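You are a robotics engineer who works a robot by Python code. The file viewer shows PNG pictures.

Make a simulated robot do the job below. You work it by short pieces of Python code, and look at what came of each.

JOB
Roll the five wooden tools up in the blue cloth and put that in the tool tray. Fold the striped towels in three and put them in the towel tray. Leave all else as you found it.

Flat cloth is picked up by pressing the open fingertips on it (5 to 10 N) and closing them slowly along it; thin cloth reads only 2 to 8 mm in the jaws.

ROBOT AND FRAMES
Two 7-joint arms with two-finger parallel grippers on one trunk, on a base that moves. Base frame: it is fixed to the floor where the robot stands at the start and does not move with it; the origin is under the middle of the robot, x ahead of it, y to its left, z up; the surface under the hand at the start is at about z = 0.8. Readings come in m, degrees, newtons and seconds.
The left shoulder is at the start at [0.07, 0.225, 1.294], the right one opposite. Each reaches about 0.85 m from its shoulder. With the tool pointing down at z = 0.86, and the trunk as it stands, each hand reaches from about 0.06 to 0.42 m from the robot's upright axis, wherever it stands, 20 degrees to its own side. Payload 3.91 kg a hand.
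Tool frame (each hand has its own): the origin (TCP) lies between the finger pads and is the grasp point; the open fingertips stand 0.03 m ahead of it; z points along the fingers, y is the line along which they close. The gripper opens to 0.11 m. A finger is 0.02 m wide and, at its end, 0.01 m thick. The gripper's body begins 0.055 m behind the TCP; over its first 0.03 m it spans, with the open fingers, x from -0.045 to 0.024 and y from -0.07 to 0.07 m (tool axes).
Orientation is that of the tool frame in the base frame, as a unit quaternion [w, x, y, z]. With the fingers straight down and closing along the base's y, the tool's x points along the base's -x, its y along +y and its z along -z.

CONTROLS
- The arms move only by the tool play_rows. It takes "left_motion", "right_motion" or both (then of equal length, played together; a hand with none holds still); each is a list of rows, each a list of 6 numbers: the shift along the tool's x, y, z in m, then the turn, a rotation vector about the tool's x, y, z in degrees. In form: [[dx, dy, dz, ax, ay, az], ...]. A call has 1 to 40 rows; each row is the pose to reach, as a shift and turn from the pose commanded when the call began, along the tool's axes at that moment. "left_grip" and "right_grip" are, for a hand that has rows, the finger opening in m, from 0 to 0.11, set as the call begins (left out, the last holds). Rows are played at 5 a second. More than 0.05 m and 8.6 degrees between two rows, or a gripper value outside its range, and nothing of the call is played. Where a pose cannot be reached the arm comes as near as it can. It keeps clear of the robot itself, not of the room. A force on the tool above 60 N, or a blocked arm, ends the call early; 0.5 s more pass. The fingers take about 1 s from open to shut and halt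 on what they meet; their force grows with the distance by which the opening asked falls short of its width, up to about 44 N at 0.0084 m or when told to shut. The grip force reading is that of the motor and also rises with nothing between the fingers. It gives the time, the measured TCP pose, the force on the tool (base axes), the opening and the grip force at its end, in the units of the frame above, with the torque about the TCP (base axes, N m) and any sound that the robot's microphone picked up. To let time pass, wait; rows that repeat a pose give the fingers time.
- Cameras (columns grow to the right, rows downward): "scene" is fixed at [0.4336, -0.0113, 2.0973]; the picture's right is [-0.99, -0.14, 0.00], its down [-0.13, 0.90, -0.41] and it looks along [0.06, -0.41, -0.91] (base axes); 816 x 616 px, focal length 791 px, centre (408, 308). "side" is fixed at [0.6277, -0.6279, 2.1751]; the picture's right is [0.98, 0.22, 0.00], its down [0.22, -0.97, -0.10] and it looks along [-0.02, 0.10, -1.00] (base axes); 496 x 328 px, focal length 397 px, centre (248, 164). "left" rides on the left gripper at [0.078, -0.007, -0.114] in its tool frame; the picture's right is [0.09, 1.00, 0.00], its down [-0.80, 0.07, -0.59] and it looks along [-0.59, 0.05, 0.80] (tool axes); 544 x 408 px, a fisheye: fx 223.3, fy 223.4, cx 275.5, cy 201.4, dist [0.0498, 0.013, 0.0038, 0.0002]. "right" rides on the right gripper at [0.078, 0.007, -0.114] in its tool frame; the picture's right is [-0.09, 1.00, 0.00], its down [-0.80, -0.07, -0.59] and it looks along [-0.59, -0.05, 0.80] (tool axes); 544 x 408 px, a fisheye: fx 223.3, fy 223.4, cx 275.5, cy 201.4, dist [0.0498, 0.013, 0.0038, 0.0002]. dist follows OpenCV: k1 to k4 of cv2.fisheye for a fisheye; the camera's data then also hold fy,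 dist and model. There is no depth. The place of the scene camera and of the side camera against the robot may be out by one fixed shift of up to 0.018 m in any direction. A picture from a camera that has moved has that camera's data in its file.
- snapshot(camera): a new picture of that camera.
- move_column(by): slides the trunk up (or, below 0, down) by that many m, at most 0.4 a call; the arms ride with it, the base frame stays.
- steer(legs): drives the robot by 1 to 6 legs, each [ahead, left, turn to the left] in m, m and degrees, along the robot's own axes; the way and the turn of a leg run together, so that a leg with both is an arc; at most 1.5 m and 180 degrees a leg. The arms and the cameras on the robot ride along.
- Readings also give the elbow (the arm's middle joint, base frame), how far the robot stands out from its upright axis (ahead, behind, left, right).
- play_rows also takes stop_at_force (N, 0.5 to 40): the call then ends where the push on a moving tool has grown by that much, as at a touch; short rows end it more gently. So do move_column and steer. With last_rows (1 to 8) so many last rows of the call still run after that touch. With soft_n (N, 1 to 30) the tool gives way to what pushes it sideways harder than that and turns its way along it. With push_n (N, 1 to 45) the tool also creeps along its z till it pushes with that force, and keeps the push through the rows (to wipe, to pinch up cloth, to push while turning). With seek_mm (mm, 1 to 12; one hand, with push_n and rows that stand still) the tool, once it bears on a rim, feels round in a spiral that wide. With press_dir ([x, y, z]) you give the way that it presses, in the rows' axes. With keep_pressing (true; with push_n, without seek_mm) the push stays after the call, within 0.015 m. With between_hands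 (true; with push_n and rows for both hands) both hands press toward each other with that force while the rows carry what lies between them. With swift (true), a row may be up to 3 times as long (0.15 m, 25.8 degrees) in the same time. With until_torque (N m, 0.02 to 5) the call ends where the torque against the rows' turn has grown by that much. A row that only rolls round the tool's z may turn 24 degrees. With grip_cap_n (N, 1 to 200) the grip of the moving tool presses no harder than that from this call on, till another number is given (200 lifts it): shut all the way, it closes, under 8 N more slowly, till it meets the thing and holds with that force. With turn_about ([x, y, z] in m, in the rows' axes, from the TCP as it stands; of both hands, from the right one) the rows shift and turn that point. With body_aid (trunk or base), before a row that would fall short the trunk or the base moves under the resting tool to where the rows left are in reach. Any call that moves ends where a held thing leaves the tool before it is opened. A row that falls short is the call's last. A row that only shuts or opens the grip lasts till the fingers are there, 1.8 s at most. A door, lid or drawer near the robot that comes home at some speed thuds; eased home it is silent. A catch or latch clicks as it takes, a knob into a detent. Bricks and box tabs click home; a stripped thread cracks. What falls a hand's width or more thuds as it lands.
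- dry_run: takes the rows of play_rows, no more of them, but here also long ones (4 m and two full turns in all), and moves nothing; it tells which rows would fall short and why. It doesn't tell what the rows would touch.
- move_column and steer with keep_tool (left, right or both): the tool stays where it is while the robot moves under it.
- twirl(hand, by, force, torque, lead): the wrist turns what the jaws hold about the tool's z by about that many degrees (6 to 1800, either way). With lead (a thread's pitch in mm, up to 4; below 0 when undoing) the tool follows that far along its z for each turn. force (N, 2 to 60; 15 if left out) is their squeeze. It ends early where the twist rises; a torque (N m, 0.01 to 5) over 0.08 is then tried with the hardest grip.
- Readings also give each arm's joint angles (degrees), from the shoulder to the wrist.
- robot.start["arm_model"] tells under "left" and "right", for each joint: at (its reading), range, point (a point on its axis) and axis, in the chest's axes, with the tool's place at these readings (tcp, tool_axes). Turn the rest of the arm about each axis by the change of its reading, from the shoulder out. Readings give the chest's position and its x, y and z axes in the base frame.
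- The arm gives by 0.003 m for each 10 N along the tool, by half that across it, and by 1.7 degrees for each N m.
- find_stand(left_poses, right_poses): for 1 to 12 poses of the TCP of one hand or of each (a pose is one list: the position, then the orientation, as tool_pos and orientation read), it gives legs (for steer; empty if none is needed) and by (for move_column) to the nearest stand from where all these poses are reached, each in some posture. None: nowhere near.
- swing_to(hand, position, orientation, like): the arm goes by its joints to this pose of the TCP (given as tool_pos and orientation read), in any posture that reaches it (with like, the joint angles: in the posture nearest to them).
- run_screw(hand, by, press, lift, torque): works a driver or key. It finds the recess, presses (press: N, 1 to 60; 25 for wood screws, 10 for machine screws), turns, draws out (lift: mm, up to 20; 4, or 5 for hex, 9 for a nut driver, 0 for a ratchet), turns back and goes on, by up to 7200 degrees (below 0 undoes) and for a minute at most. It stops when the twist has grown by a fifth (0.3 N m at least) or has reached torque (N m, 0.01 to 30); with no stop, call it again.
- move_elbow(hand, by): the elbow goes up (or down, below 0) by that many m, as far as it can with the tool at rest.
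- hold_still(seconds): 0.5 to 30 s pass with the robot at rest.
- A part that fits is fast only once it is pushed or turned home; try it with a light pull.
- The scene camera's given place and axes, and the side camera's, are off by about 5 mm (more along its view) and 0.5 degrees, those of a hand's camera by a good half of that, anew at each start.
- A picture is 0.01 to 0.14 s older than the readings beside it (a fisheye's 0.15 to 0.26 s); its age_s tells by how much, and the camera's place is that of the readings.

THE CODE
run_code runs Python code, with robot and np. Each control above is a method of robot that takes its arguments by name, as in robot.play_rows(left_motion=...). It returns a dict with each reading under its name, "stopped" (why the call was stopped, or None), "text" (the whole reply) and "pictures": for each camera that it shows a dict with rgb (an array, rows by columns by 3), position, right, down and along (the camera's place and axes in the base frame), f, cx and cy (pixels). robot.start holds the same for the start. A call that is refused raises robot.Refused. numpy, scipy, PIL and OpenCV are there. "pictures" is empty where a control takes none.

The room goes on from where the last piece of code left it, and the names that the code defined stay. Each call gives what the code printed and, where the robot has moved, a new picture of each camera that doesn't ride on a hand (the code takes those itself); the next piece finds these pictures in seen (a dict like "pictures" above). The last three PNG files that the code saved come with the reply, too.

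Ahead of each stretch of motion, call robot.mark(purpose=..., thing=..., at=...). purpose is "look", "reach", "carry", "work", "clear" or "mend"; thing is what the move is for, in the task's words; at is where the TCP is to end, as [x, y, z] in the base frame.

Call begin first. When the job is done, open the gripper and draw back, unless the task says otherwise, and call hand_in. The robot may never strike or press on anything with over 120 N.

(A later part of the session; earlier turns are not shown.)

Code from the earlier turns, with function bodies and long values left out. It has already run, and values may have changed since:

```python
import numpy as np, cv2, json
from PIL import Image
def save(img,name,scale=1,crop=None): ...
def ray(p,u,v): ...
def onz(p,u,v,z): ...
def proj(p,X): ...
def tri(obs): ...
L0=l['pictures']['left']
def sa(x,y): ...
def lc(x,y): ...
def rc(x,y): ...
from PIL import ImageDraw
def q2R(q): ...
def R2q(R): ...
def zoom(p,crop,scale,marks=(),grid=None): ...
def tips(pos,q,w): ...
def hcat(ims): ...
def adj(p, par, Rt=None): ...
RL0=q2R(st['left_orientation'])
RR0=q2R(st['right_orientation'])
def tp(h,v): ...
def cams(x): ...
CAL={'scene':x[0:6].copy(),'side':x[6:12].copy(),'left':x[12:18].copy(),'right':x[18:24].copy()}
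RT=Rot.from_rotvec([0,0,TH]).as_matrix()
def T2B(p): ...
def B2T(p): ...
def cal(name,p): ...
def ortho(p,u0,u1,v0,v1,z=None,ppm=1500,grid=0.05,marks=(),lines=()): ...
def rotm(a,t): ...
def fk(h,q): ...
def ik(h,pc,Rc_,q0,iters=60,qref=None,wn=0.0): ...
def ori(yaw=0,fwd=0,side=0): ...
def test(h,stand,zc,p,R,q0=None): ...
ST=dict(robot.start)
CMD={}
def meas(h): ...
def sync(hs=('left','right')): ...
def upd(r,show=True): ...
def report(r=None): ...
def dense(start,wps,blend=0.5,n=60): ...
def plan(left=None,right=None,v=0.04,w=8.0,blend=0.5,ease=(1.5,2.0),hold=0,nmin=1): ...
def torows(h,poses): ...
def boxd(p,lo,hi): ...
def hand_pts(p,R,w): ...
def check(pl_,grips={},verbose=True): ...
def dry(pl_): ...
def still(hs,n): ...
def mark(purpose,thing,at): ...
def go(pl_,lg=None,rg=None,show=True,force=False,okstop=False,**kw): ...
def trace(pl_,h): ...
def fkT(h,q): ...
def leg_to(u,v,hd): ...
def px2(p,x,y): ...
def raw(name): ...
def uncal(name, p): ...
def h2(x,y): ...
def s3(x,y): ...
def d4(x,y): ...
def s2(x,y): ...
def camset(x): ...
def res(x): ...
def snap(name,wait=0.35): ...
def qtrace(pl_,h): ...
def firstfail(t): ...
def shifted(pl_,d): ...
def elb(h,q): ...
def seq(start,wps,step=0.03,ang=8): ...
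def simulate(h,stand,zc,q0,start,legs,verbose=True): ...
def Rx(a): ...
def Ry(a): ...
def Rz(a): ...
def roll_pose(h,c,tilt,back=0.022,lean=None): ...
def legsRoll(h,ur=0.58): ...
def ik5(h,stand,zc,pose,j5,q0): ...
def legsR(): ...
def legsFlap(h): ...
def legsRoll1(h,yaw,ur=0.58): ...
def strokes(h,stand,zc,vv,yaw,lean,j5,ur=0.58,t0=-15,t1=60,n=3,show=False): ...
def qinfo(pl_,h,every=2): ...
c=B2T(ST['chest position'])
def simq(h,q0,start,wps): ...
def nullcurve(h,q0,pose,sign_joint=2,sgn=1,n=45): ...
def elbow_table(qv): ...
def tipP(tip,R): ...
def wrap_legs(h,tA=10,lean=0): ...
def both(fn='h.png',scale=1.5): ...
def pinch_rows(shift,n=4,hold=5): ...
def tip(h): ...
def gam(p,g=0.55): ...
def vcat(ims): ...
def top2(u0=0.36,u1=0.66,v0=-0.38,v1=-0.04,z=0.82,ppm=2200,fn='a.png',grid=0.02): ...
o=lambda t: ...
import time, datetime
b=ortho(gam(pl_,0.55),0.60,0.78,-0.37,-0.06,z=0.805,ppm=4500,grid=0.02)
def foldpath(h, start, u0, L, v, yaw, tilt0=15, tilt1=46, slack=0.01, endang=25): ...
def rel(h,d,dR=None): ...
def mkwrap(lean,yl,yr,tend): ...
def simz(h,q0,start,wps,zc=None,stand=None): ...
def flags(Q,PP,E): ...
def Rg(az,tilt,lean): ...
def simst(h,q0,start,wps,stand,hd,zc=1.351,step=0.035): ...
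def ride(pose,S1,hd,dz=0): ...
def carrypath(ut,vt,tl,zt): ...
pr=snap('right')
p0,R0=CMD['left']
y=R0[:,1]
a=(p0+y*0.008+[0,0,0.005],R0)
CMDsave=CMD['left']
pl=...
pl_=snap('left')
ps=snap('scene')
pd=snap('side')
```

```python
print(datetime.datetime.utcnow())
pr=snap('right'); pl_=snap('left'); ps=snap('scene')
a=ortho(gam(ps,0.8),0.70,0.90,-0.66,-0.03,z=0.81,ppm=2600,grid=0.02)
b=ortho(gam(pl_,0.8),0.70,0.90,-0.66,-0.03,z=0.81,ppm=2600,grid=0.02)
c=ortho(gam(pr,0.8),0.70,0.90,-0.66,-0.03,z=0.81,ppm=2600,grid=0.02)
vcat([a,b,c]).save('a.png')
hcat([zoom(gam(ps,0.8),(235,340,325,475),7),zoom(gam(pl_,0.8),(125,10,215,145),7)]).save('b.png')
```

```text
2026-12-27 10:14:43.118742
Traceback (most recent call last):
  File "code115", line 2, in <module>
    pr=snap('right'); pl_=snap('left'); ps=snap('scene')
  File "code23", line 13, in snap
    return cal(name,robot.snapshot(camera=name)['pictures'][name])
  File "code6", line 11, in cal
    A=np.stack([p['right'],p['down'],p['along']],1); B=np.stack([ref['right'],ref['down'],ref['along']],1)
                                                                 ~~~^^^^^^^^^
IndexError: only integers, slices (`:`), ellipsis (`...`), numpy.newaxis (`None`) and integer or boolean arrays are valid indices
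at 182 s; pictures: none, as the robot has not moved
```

```python
_P=robot.start['pictures']; print(np.allclose(L0['along'],_P['left']['along']))
_REF={'left':(_P['left'],RL0.copy()),'right':(_P['right'],RR0.copy())}
def cal(name,p,_REF=_REF,_CAL=CAL):
    if name in('scene','side'): return adj(p,_CAL[name])
    ref,Rref=_REF[name]
    A=np.stack([p['right'],p['down'],p['along']],1); B=np.stack([ref['right'],ref['down'],ref['along']],1)
    return adj(p,_CAL[name],A@B.T@Rref)
pr=snap('right'); pl_=snap('left'); ps=snap('scene')
print((RT.T@np.stack([pr['right'],pr['down'],pr['along']],1)).T@CMD['right'][1])
a=ortho(gam(ps,0.8),0.70,0.90,-0.66,-0.03,z=0.81,ppm=2600,grid=0.02)
b=ortho(gam(pl_,0.8),0.70,0.90,-0.66,-0.03,z=0.81,ppm=2600,grid=0.02)
c=ortho(gam(pr,0.8),0.70,0.90,-0.66,-0.03,z=0.81,ppm=2600,grid=0.02)
vcat([a,b,c]).save('a.png')
hcat([zoom(gam(ps,0.8),(235,340,325,475),7),zoom(gam(pl_,0.8),(125,10,215,145),7)]).save('b.png')
```

```text
True
[[-0.0816  0.9966 -0.0042]
 [-0.7986 -0.0679 -0.598 ]
 [-0.5963 -0.0454  0.8015]]
at 182 s; pictures: a.png, b.png
```

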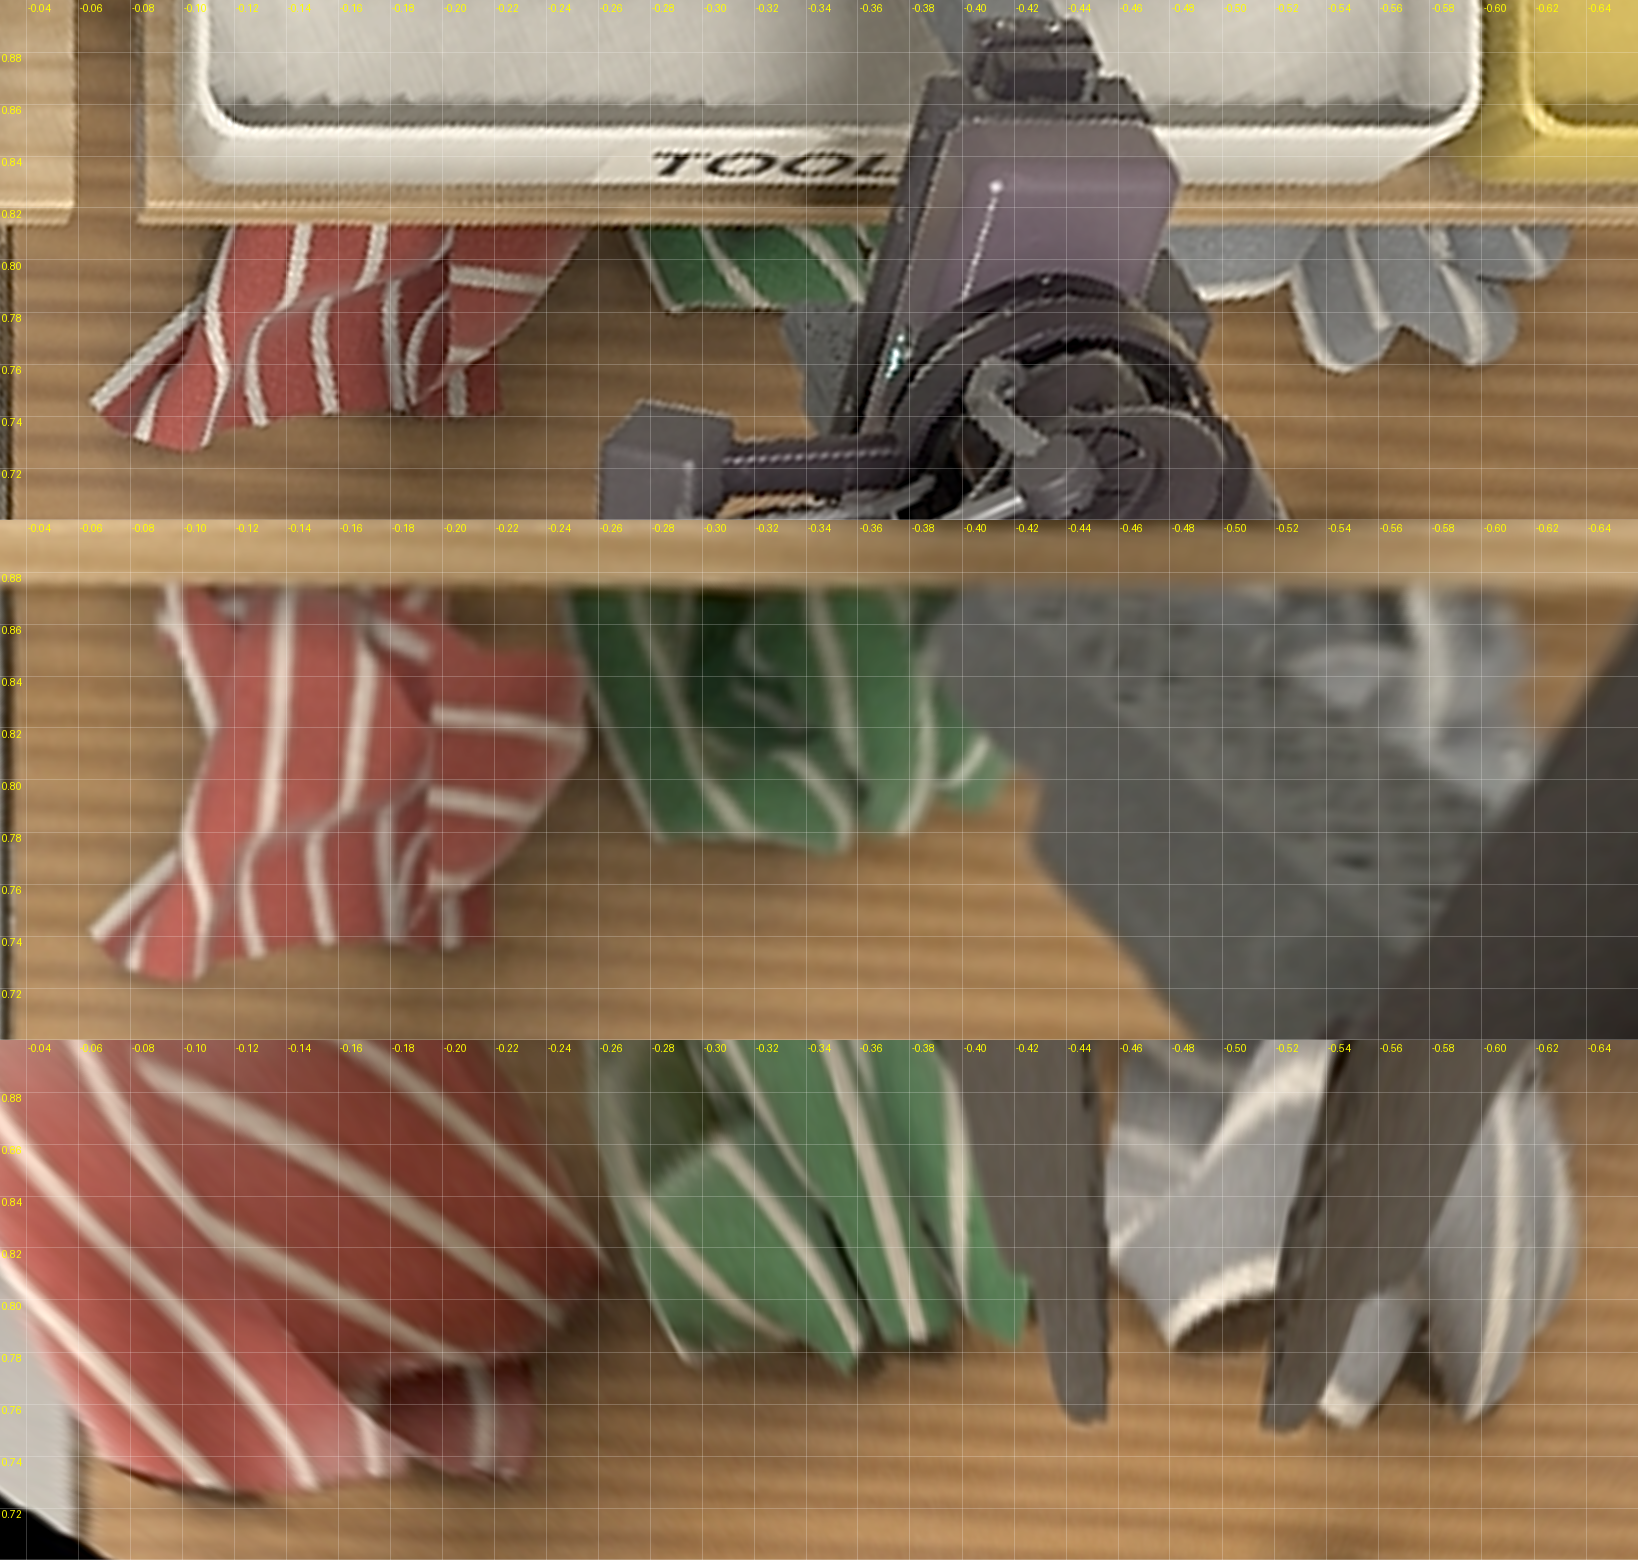

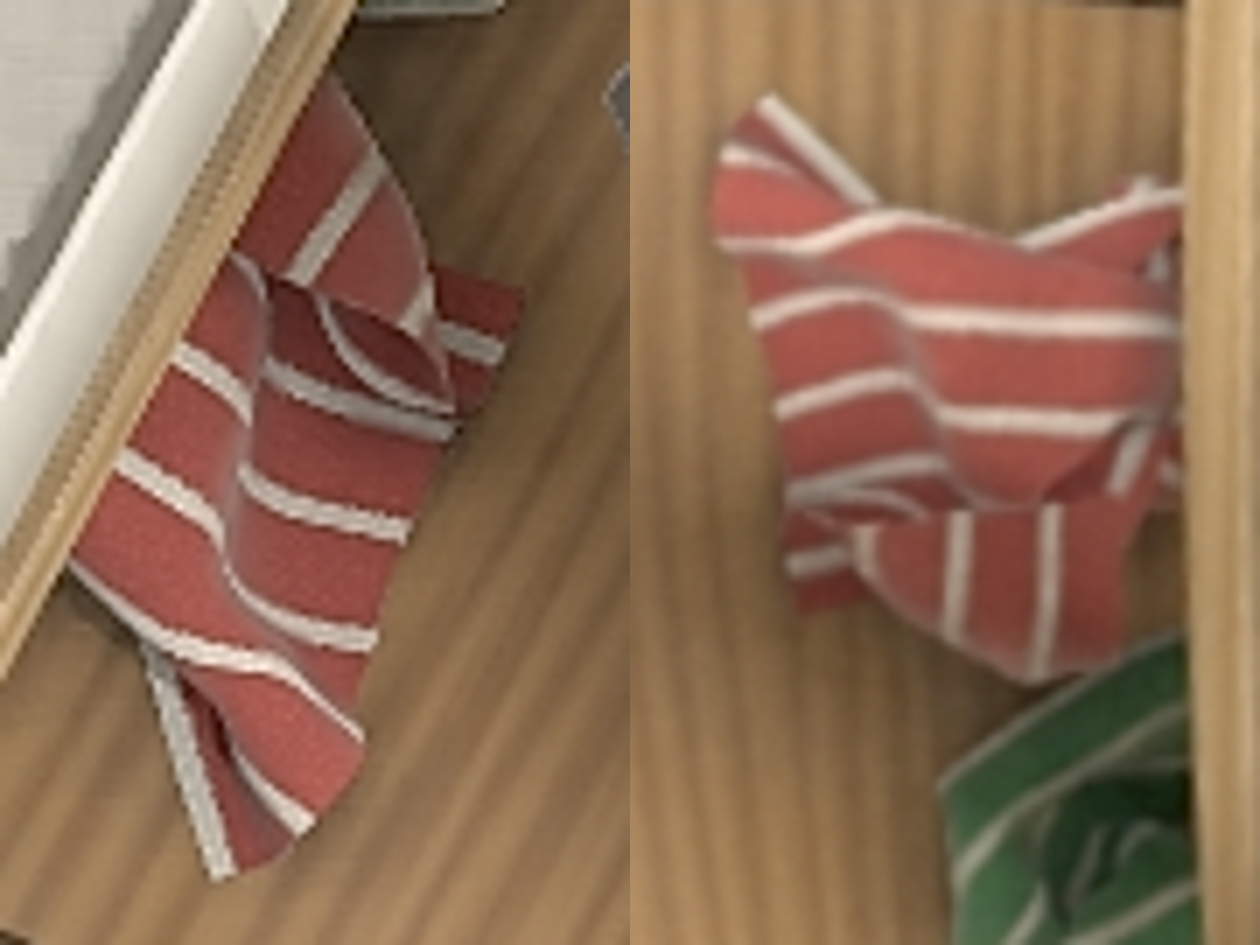

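```python
WL=[((0.645,-0.19,1.19),ori(-95,52)),((0.61,-0.14,1.08),ori(-80,52)),((0.615,-0.11,1.02),ori(-35,46)),((0.63,-0.10,0.99),ori(0,38))]
WR=[((0.637,-0.46,0.915),ori(-2,33)),((0.637,-0.42,0.93),ori(-2,34)),((0.64,-0.35,0.96),ori(0,36)),((0.645,-0.31,0.98),ori(0,38))]
pl=plan(left=WL,right=WR,v=0.04,w=8.3,hold=1); check(pl,{'left':0.096}); qinfo(pl,'left',1); qinfo(pl,'right',4)
def handgap(pl,wl=0.04,wr=0.04):
    g=9
    for a,b in zip(pl['left'],pl['right']):
        A=np.vstack(hand_pts(*a,wl)); B=np.vstack(hand_pts(*b,wr))
        g=min(g,np.linalg.norm(A[:,None]-B[None],axis=2).min())
    return round(g,3)
print(handgap(pl,0.096)); print(dry(pl))
```

```text
check left 17 rows {'shelf': 0.035, 'wall': 0.474, 'back': 0.22, 'body_z': 0.208, 'tip_z': 0.16, 'err': 0.0} q_end [ -5.  31. -21. 120.  -2. -74.  47.]
 check right 17 rows {'shelf': 0.084, 'wall': 0.172, 'back': 0.289, 'body_z': 0.144, 'tip_z': 0.08, 'err': 0.0} q_end [ 17.   9. -45.  96.   8. -70.  27.]
     0 [  31.    8.  -22.  118.  -24. -106.  -37.] elb [ 0.399 -0.008  1.105]  
     1 [  25.   16.  -26.  124.  -25. -101.  -31.] elb [0.377 0.041 1.095] CAM 
     2 [ 21.  26. -29. 128. -25. -96. -22.] elb [0.361 0.09  1.099] CAM 
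     3 [ 18.  35. -33. 130. -24. -91. -10.] elb [0.351 0.138 1.117] CAM 
     4 [ 19.  46. -41. 131. -22. -85.   5.] elb [0.351 0.179 1.148]  
     5 [ 22.  52. -48. 131. -18. -82.  16.] elb [0.355 0.2   1.171]  
     6 [ 23.  54. -51. 130. -13. -80.  24.] elb [0.354 0.209 1.182]  
     7 [ 21.  55. -52. 129. -10. -78.  29.] elb [0.349 0.212 1.182]  
     8 [ 18.  55. -50. 128.  -6. -77.  33.] elb [0.34  0.213 1.177]  
     9 [ 13.  53. -46. 127.  -4. -75.  36.] elb [0.328 0.211 1.167]  
     10 [  9.  51. -41. 126.  -3. -74.  39.] elb [0.314 0.206 1.154]  
     11 [  4.  47. -36. 124.  -2. -74.  42.] elb [0.298 0.196 1.138]  
     12 [  0.  42. -30. 123.  -2. -74.  44.] elb [0.282 0.182 1.121]  
     13 [ -3.  37. -25. 121.  -2. -74.  46.] elb [0.266 0.164 1.104]  
     14 [ -5.  32. -22. 120.  -2. -74.  47.] elb [0.254 0.148 1.092]  
     15 [ -5.  31. -21. 120.  -2. -74.  47.] elb [0.25  0.141 1.088]  
     16 [ -5.  31. -21. 120.  -2. -74.  47.] elb [0.25  0.141 1.088]  
     0 [  7.   7. -11.  91. -17. -63.  20.] elb [ 0.179 -0.488  1.057]  
     4 [  7.   8. -20.  95.  -9. -64.  22.] elb [ 0.179 -0.49   1.057]  
     8 [ 10.   9. -31.  96.  -1. -67.  24.] elb [ 0.194 -0.496  1.061]  
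     12 [ 15.   9. -41.  97.   6. -69.  26.] elb [ 0.215 -0.498  1.067]  
     16 [ 17.   9. -45.  96.   8. -70.  27.] elb [ 0.227 -0.498  1.07 ]  
0.067
every row is in reach
at 182 s; pictures: scene, side
```

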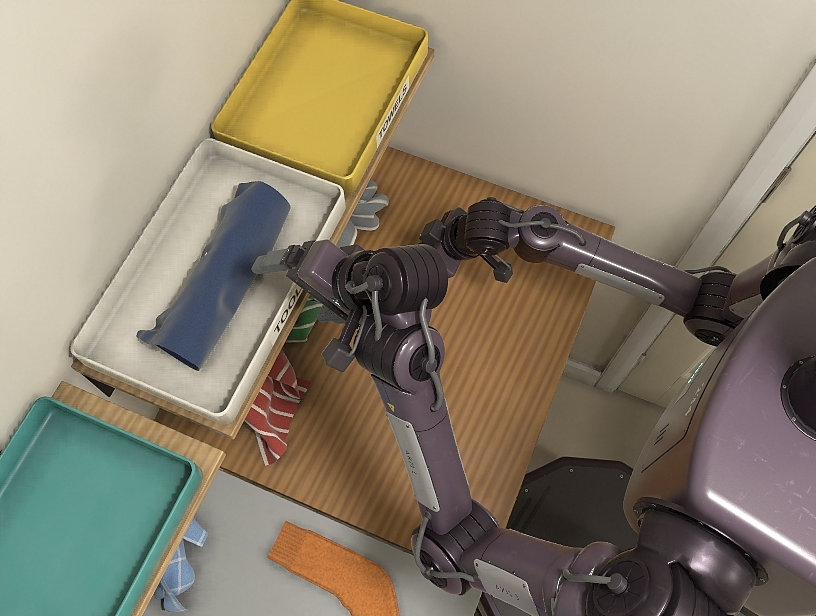

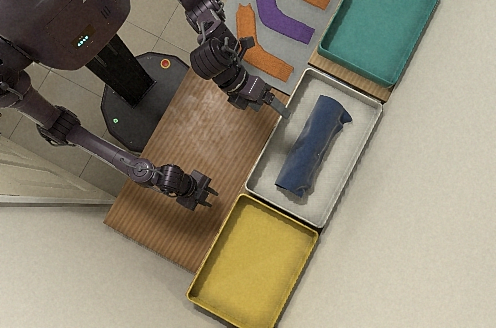

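```python
WL=[((0.655,-0.21,1.20),ori(-100,47)),((0.645,-0.19,1.04),ori(-100,45)),((0.635,-0.14,1.0),ori(-55,42)),((0.635,-0.10,0.985),ori(0,38))]
WR=[((0.637,-0.47,0.912),ori(-2,33)),((0.637,-0.44,0.92),ori(-2,34)),((0.64,-0.37,0.95),ori(0,36)),((0.645,-0.31,0.98),ori(0,38))]
pl=plan(left=WL,right=WR,v=0.042,w=8.3,hold=1); check(pl,{'left':0.096}); qinfo(pl,'left',1)
print(handgap(pl,0.096)); print(dry(pl))
```

```text
check left 19 rows {'shelf': 0.01, 'wall': 0.466, 'back': 0.22, 'body_z': 0.195, 'tip_z': 0.144, 'err': 0.0} q_end [ -6.  26. -21. 118.  11. -73.  32.]
 check right 19 rows {'shelf': 0.084, 'wall': 0.172, 'back': 0.289, 'body_z': 0.143, 'tip_z': 0.08, 'err': 0.0} q_end [ 17.   9. -45.  96.   9. -70.  26.]
     0 [  32.    6.  -22.  117.  -24. -107.  -39.] elb [ 0.399 -0.014  1.105]  
     1 [  26.   12.  -25.  121.  -26. -103.  -37.] elb [0.379 0.018 1.092]  
     2 [ 23.  18. -28. 121. -27. -98. -32.] elb [0.366 0.051 1.09 ] CAM 
     3 [ 21.  24. -33. 120. -27. -92. -25.] elb [0.36  0.084 1.096] CAM 
     4 [ 21.  31. -39. 119. -25. -87. -17.] elb [0.361 0.116 1.11 ]  
     5 [ 21.  37. -44. 117. -20. -82.  -8.] elb [0.361 0.14  1.123]  
     6 [ 20.  39. -45. 117. -16. -80.  -2.] elb [0.355 0.151 1.127]  
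     7 [ 18.  40. -44. 118. -12. -79.   3.] elb [0.346 0.157 1.127]  
     8 [ 15.  41. -43. 118.  -8. -78.   7.] elb [0.336 0.161 1.124]  
     9 [ 12.  40. -41. 118.  -5. -77.  10.] elb [0.325 0.163 1.121]  
     10 [  9.  40. -39. 118.  -2. -76.  14.] elb [0.314 0.163 1.116]  
     11 [  6.  39. -36. 118.   0. -75.  17.] elb [0.303 0.161 1.111]  
     12 [  4.  37. -33. 118.   3. -75.  20.] elb [0.291 0.157 1.104]  
     13 [  1.  35. -30. 118.   5. -74.  23.] elb [0.279 0.151 1.098]  
     14 [ -1.  32. -27. 118.   7. -74.  26.] elb [0.267 0.143 1.091]  
     15 [ -4.  30. -24. 118.   9. -73.  29.] elb [0.254 0.133 1.084]  
     16 [ -5.  27. -22. 118.  10. -73.  31.] elb [0.244 0.124 1.078]  
     17 [ -6.  26. -21. 118.  11. -73.  32.] elb [0.24  0.12  1.076]  
     18 [ -6.  26. -21. 118.  11. -73.  32.] elb [0.24  0.12  1.076]  
0.066
every row is in reach
at 182 s; pictures: scene, side
```

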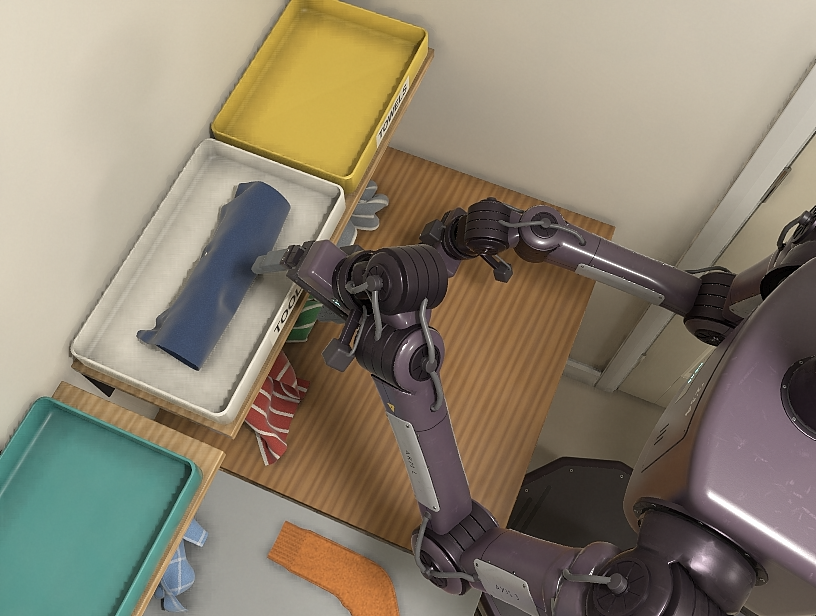

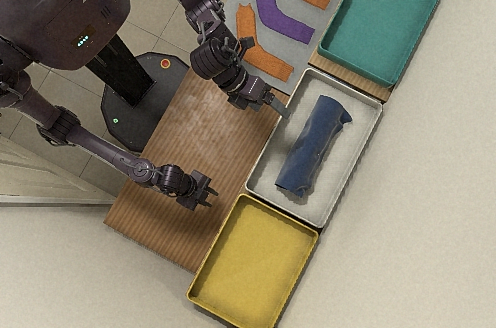

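```python
def camflag(Q,m=-90): return bool((((Q[:,6]>-32)&(Q[:,6]<12))&(Q[:,5]<m)).any())
WL=[((0.645,-0.215,1.20),ori(-100,41)),((0.635,-0.205,1.0),ori(-108,30)),((0.635,-0.15,0.985),ori(-65,38)),((0.635,-0.10,0.985),ori(0,38))]
pl=plan(left=WL,right=WR,v=0.044,w=8.4,hold=1,blend=[0.5,0.4,0.5]); check(pl,{'left':0.06}); Q=qinfo(pl,'left',1)
print(handgap(pl,0.06))
if not camflag(Q,-91):
    mark('reach','red striped towel',(0.72,-0.08,0.83))
    r=go(pl,lg=0.04,rg=0.04)
    pr=snap('right'); pl_=snap('left')
    hcat([zoom(gam(pl_,0.8),(130,110,370,290),4),zoom(gam(pr,0.8),(200,110,440,290),4)]).save('a.png')
```

```text
check left 21 rows {'shelf': 0.026, 'wall': 0.459, 'back': 0.235, 'body_z': 0.185, 'tip_z': 0.139, 'err': 0.0} q_end [ -7.  22. -21. 118.  21. -72.  20.]
 check right 21 rows {'shelf': 0.084, 'wall': 0.172, 'back': 0.289, 'body_z': 0.143, 'tip_z': 0.079, 'err': 0.0} q_end [ 17.   9. -45.  96.   9. -70.  26.]
     0 [  32.    4.  -21.  116.  -24. -109.  -41.] elb [ 0.398 -0.026  1.105]  
     1 [  26.    5.  -22.  119.  -25. -109.  -43.] elb [ 0.373 -0.016  1.089]  
     2 [  21.    7.  -23.  119.  -26. -105.  -43.] elb [ 0.353 -0.     1.078]  
     3 [  17.   10.  -24.  117.  -27. -101.  -42.] elb [0.337 0.016 1.072]  
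     4 [ 15.  12. -25. 115. -28. -96. -41.] elb [0.326 0.032 1.069]  
     5 [ 13.  16. -27. 112. -27. -91. -37.] elb [0.319 0.051 1.069]  
     6 [ 11.  21. -29. 111. -23. -85. -30.] elb [0.313 0.076 1.074]  
     7 [ 10.  24. -30. 112. -19. -83. -24.] elb [0.309 0.093 1.078]  
     8 [  9.  27. -32. 113. -14. -81. -18.] elb [0.307 0.108 1.083]  
     9 [  8.  29. -33. 114.  -9. -79. -13.] elb [0.303 0.12  1.087]  
     10 [  6.  31. -33. 115.  -5. -78.  -8.] elb [0.299 0.128 1.09 ]  
     11 [  5.  32. -33. 115.  -1. -77.  -4.] elb [0.293 0.132 1.091]  
     12 [  3.  32. -32. 116.   3. -76.   0.] elb [0.286 0.134 1.09 ]  
     13 [  2.  31. -31. 116.   7. -75.   4.] elb [0.279 0.133 1.088]  
     14 [ -0.  30. -29. 117.  10. -75.   7.] elb [0.27  0.13  1.085]  
     15 [ -2.  28. -27. 117.  13. -74.  10.] elb [0.261 0.126 1.081]  
     16 [ -4.  27. -25. 117.  16. -73.  13.] elb [0.252 0.119 1.077]  
     17 [ -5.  25. -23. 118.  18. -73.  16.] elb [0.242 0.112 1.073]  
     18 [ -6.  23. -22. 118.  20. -72.  19.] elb [0.234 0.105 1.07 ]  
     19 [ -7.  22. -21. 118.  21. -72.  20.] elb [0.231 0.102 1.068]  
     20 [ -7.  22. -21. 118.  21. -72.  20.] elb [0.231 0.102 1.068]  
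0.063
l p [ 0.6358 -0.1004  0.9839] z [ 0.62 -0.   -0.79] y [-0.  1. -0.] F [0.3 1.8 1. ] w 0.0418 gf 0.0 q [ -8  21 -20 118  21 -72  18] elb [0.23 0.1  1.07]
r p [ 0.6446 -0.31    0.9802] z [ 0.61  0.   -0.79] y [-0.  1. -0.] F [3.1 2.5 0. ] w 0.0405 gf 0.1 q [ 17   9 -45  97   9 -71  26] elb [ 0.22 -0.5   1.07]
t 186.9 chest [ 0.113 -0.212  1.35 ]
   left joints allow a turn about the tool's z of : [340.0, -90.0]
   right joints allow a turn about the tool's z of : [70.0, -350.0]
   stops so far : 1
at 187 s; pictures: scene, side, a.png
```

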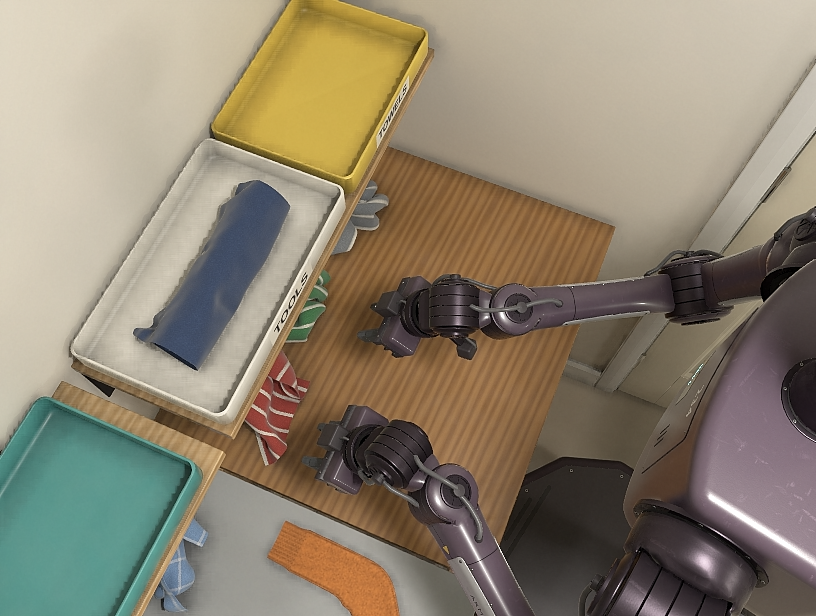

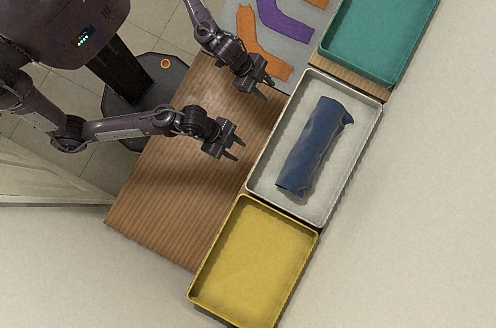

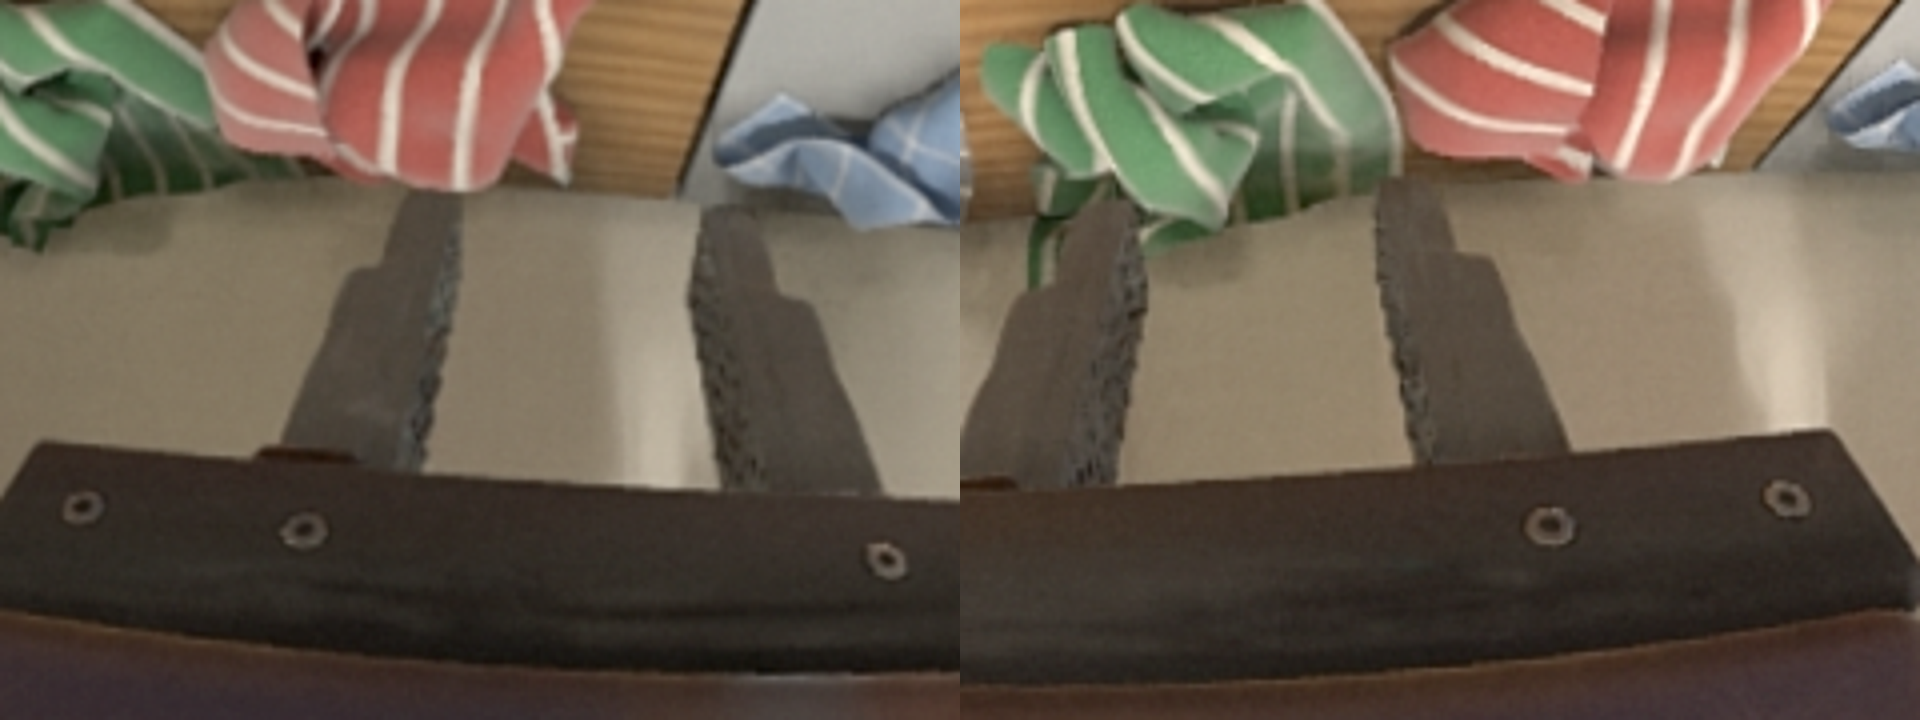

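```python
def snapn(name,n=4):
    ps_=[cal(name,robot.snapshot(camera=name)['pictures'][name]) for _ in range(n)]
    p=dict(ps_[-1]); p['rgb']=np.mean([q['rgb'].astype(float) for q in ps_],0).round().astype(np.uint8); return p
class View:
    def __init__(s,p,target,span=0.3,size=(900,700),up=None,g=0.8,marks=()):
        s.p=p; s.c=B2T(p['position']); d=np.array(target,float)-s.c; dist=np.linalg.norm(d); s.z=d/dist
        up=np.array([0,0,1.] if up is None else up,float)
        if abs(s.z@up)>0.85: up=np.array([1.,0,0])
        s.x=np.cross(s.z,up); s.x/=np.linalg.norm(s.x); s.y=np.cross(s.z,s.x); s.size=size; s.f=size[0]*dist/span
        X,Y=np.meshgrid(np.arange(size[0])-size[0]/2,np.arange(size[1])-size[1]/2)
        D=s.z+X[...,None]/s.f*s.x+Y[...,None]/s.f*s.y
        uv=proj(p,T2B(s.c+D*dist)).astype(np.float32)
        img=cv2.remap(np.ascontiguousarray(gam(p,g)['rgb']).astype(np.uint8),uv[...,0],uv[...,1],cv2.INTER_LANCZOS4)
        s.im=Image.fromarray(img); dr=ImageDraw.Draw(s.im,'RGBA')
        for x in range(0,size[0],100): dr.line([x,0,x,6],fill=(255,255,0)); dr.text((x+2,6),str(x),fill=(255,255,0))
        for y in range(100,size[1],100): dr.line([0,y,6,y],fill=(255,255,0)); dr.text((8,y-4),str(y),fill=(255,255,0))
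        for m in marks:
            x,y=s.px(m); dr.ellipse([x-4,y-4,x+4,y+4],outline=(0,255,255),width=2)
    def px(s,P):
        d=np.array(P,float)-s.c; return s.size[0]/2+s.f*(d@s.x)/(d@s.z), s.size[1]/2+s.f*(d@s.y)/(d@s.z)
    def ray(s,x,y):
        d=s.z+(x-s.size[0]/2)/s.f*s.x+(y-s.size[1]/2)/s.f*s.y; return s.c,d/np.linalg.norm(d)
    def onz(s,x,y,z=0.802):
        c,d=s.ray(x,y); return (c+d*(z-c[2])/d[2]).round(4)
def vtri(*obs):
    A=np.zeros((3,3)); b=np.zeros(3); rs=[v.ray(x,y) for v,x,y in obs]
    for c,d in rs: M=np.eye(3)-np.outer(d,d); A+=M; b+=M@c
    P=np.linalg.solve(A,b); e=max(np.linalg.norm(np.cross(P-c,d)) for c,d in rs); return P.round(4),round(e,4)
pr=snapn('right'); pl_=snapn('left'); ps=snapn('scene')
VLf=View(pl_,(0.82,-0.16,0.825),0.27); VRt=View(pr,(0.82,-0.16,0.825),0.27)
hcat([VLf.im,VRt.im]).save('a.png')
hcat([View(pl_,(0.85,-0.35,0.825),0.27).im,View(pr,(0.85,-0.35,0.825),0.27).im]).save('b.png')
hcat([View(ps,(0.80,-0.16,0.825),0.27).im,View(pr,(0.85,-0.55,0.825),0.27).im]).save('c.png')
```

```text
at 187 s; pictures: a.png, b.png, c.png
```

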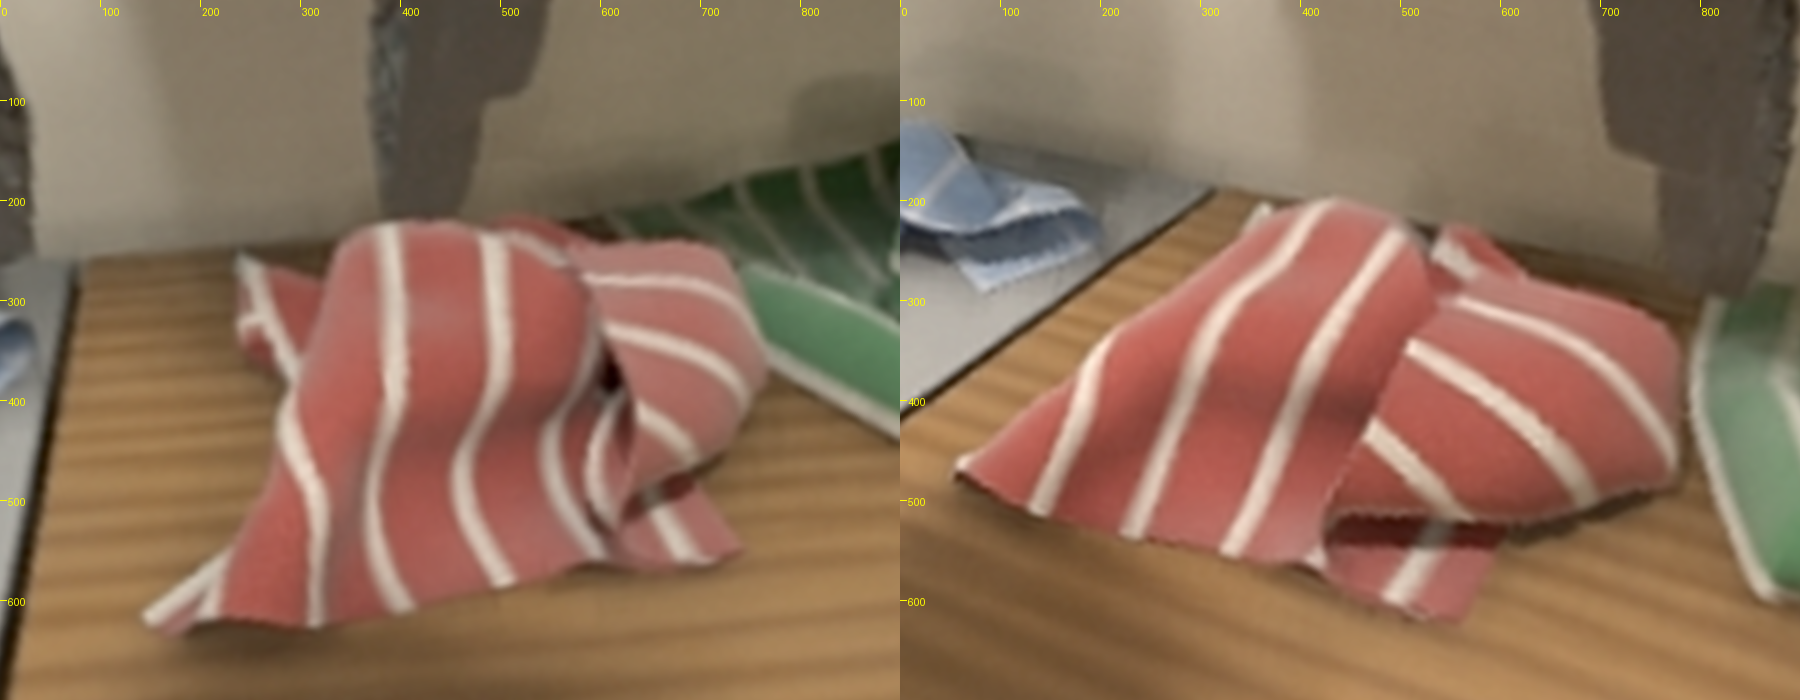

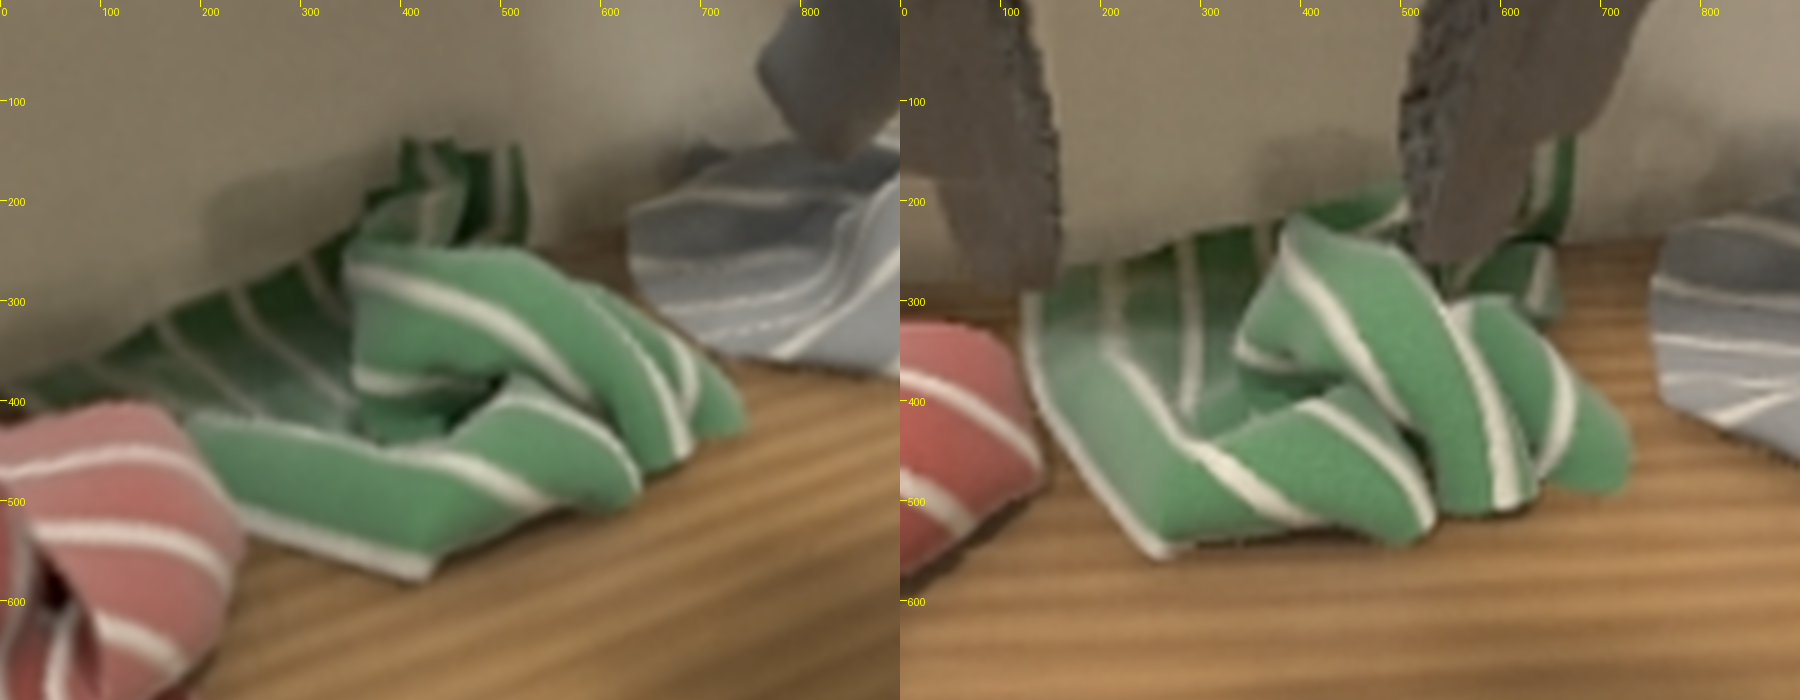

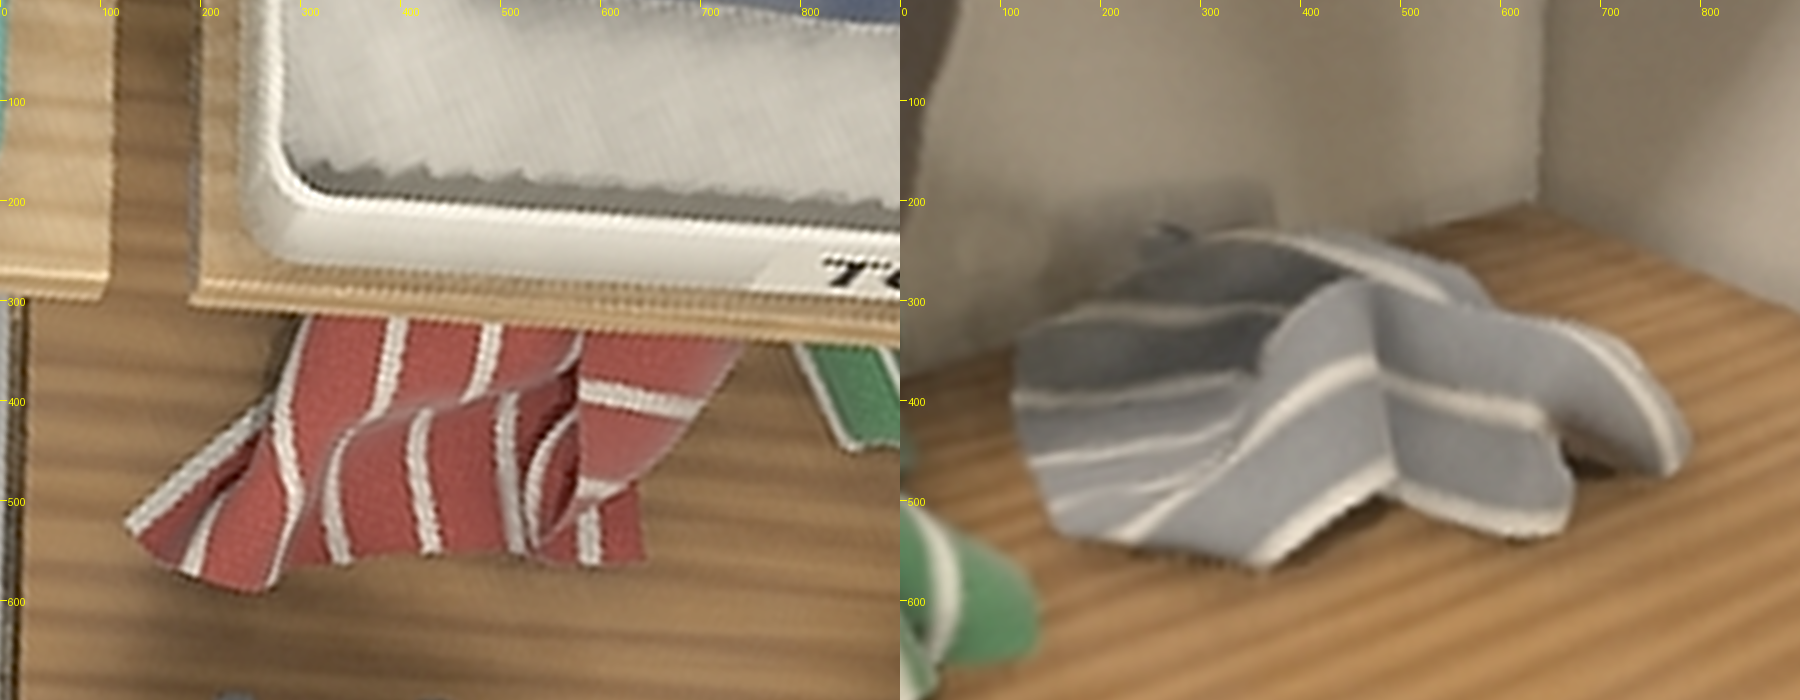

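```python
VS=View(ps,(0.80,-0.16,0.825),0.27)
P_={'A':[(VLf,143,615),(VRt,55,470),(VS,125,525)],'s1':[(VLf,208,620),(VS,190,572)],'s2':[(VLf,316,626),(VRt,138,513),(VS,270,586)],'s3':[(VLf,402,611),(VRt,230,539),(VS,340,563)],
's4':[(VLf,505,585),(VRt,330,554),(VS,431,552)],'s5':[(VLf,597,559),(VRt,415,564),(VS,518,552)],'s6':[(VLf,688,561),(VRt,495,600),(VS,591,564)],'B':[(VLf,742,550),(VRt,560,622),(VS,646,564)],
'conetip':[(VLf,615,528),(VRt,425,522),(VS,540,545)],'cone1e':[(VLf,640,412),(VRt,470,428),(VS,582,492)],'cone2e':[(VLf,606,328),(VRt,508,346),(VS,580,390)],'cone1l':[(VLf,695,455),(VRt,560,518)],'cone3e':[(VLf,585,277),(VRt,555,302)],'D?':[(VLf,240,253),(VRt,365,205)]}
for k_,o in P_.items(): print(k_,*vtri(*o))
print(VLf.onz(225,555),VS.onz(270,405))
```

```text
A [ 0.7472 -0.0675  0.8   ] 0.0017
s1 [ 0.7315 -0.0853  0.811 ] 0.0009
s2 [ 0.7293 -0.1103  0.8086] 0.0016
s3 [ 0.739  -0.1325  0.8008] 0.0014
s4 [ 0.7437 -0.1603  0.8015] 0.0018
s5 [ 0.7438 -0.1853  0.8069] 0.0019
s6 [ 0.7413 -0.2087  0.8053] 0.0022
B [ 0.7427 -0.2253  0.8044] 0.0016
conetip [ 0.7426 -0.1887  0.8202] 0.0035
cone1e [ 0.7529 -0.1962  0.8459] 0.002
cone2e [ 0.7814 -0.1943  0.8536] 0.0018
cone1l [ 0.7633 -0.2175  0.8205] 0.0002
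cone3e [ 0.8083 -0.1968  0.8542] 0.0012
D? [ 0.8764 -0.1001  0.8361] 0.0019
[ 0.7653 -0.09    0.802 ] [ 0.7863 -0.1093  0.802 ]
at 187 s; pictures: none, as the robot has not moved
```

```python
def hor(psi,th,side=0): return Rz(psi)@ori(0,th,side)
def cpose(u,v,z,psi,th):
    R=hor(psi,th); return tipP(np.array([u,v,z])-R[:,0]*0.01,R)
def contact(h):
    p,R=CMD[h]; return p+R[:,2]*0.03+R[:,0]*0.01
def summ(pl,grips={}):
    check(pl,grips)
    for h in pl:
        Q=qtrace(pl,h); c=B2T(ST['chest position']); Ax=RT.T@np.array(ST['chest axes']).T
        ev=min((c+Ax@elb(h,q))[1] for q in Q)
        print('    ',h,'minJ2 %.0f minJ6 %.0f |J5| %.0f |J3| %.0f J4 %.0f-%.0f J7 %.0f..%.0f elbv %.3f'%(Q[:,1].min(),Q[:,5].min(),np.abs(Q[:,4]).max(),np.abs(Q[:,2]).max(),Q[:,3].min(),Q[:,3].max(),Q[:,6].min(),Q[:,6].max(),ev),'CAM' if camflag(Q) else '')
    if len(pl)==2: print('     gap',handgap(pl,grips.get('left',0.03),grips.get('right',0.03)))
PL,PR=-72,25
WL=[cpose(0.70,-0.075,0.88,-35,34),cpose(0.742,-0.075,0.825,PL,32)]
WR=[cpose(0.68,-0.25,0.87,15,34),cpose(0.718,-0.222,0.812,PR,32)]
pl=plan(left=WL,right=WR,v=0.04,w=8,hold=1); summ(pl); print(dry(pl))
pl2=plan(left=WL+[cpose(0.748,-0.090,0.803,PL,32)],right=WR+[cpose(0.752,-0.206,0.806,PR,32)],v=0.04,w=8,hold=1); summ(pl2); print(dry(pl2))
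```

```text
check left 12 rows {'shelf': 0.023, 'wall': 0.561, 'back': 0.149, 'body_z': 0.089, 'tip_z': 0.025, 'err': 0.0} q_end [ 30.   8.  29.  47. -62. -62. -30.]
 check right 12 rows {'shelf': 0.083, 'wall': 0.182, 'back': 0.21, 'body_z': 0.076, 'tip_z': 0.012, 'err': 0.0} q_end [ 31. -11. -37.  45. -12. -43.  14.]
     left minJ2 -7 minJ6 -70 |J5| 62 |J3| 32 J4 47-116 J7 -30..14 elbv -0.041 
     right minJ2 -11 minJ6 -69 |J5| 12 |J3| 43 J4 45-94 J7 14..25 elbv -0.488 
     gap 0.05
every row is in reach
 check left 13 rows {'shelf': 0.024, 'wall': 0.561, 'back': 0.143, 'body_z': 0.067, 'tip_z': 0.003, 'err': 0.0} q_end [ 31.   8.  25.  41. -55. -58. -35.]
 check right 13 rows {'shelf': 0.065, 'wall': 0.182, 'back': 0.176, 'body_z': 0.07, 'tip_z': 0.006, 'err': 0.0} q_end [ 46. -21. -33.  16. -10. -31.  12.]
     left minJ2 -7 minJ6 -70 |J5| 61 |J3| 32 J4 41-116 J7 -35..14 elbv -0.040 
     right minJ2 -21 minJ6 -69 |J5| 12 |J3| 43 J4 16-94 J7 12..25 elbv -0.488 
     gap 0.05
right hand would fall short: row 12, 13 (row 12: the arm would meet the robot's body; short by 0.011 m and 0.0 degrees; the last pose is in reach with the trunk moved by -0.1 m; with body_aid the robot looks for a place from which the rows are in reach)
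at 187 s; pictures: scene, side
```

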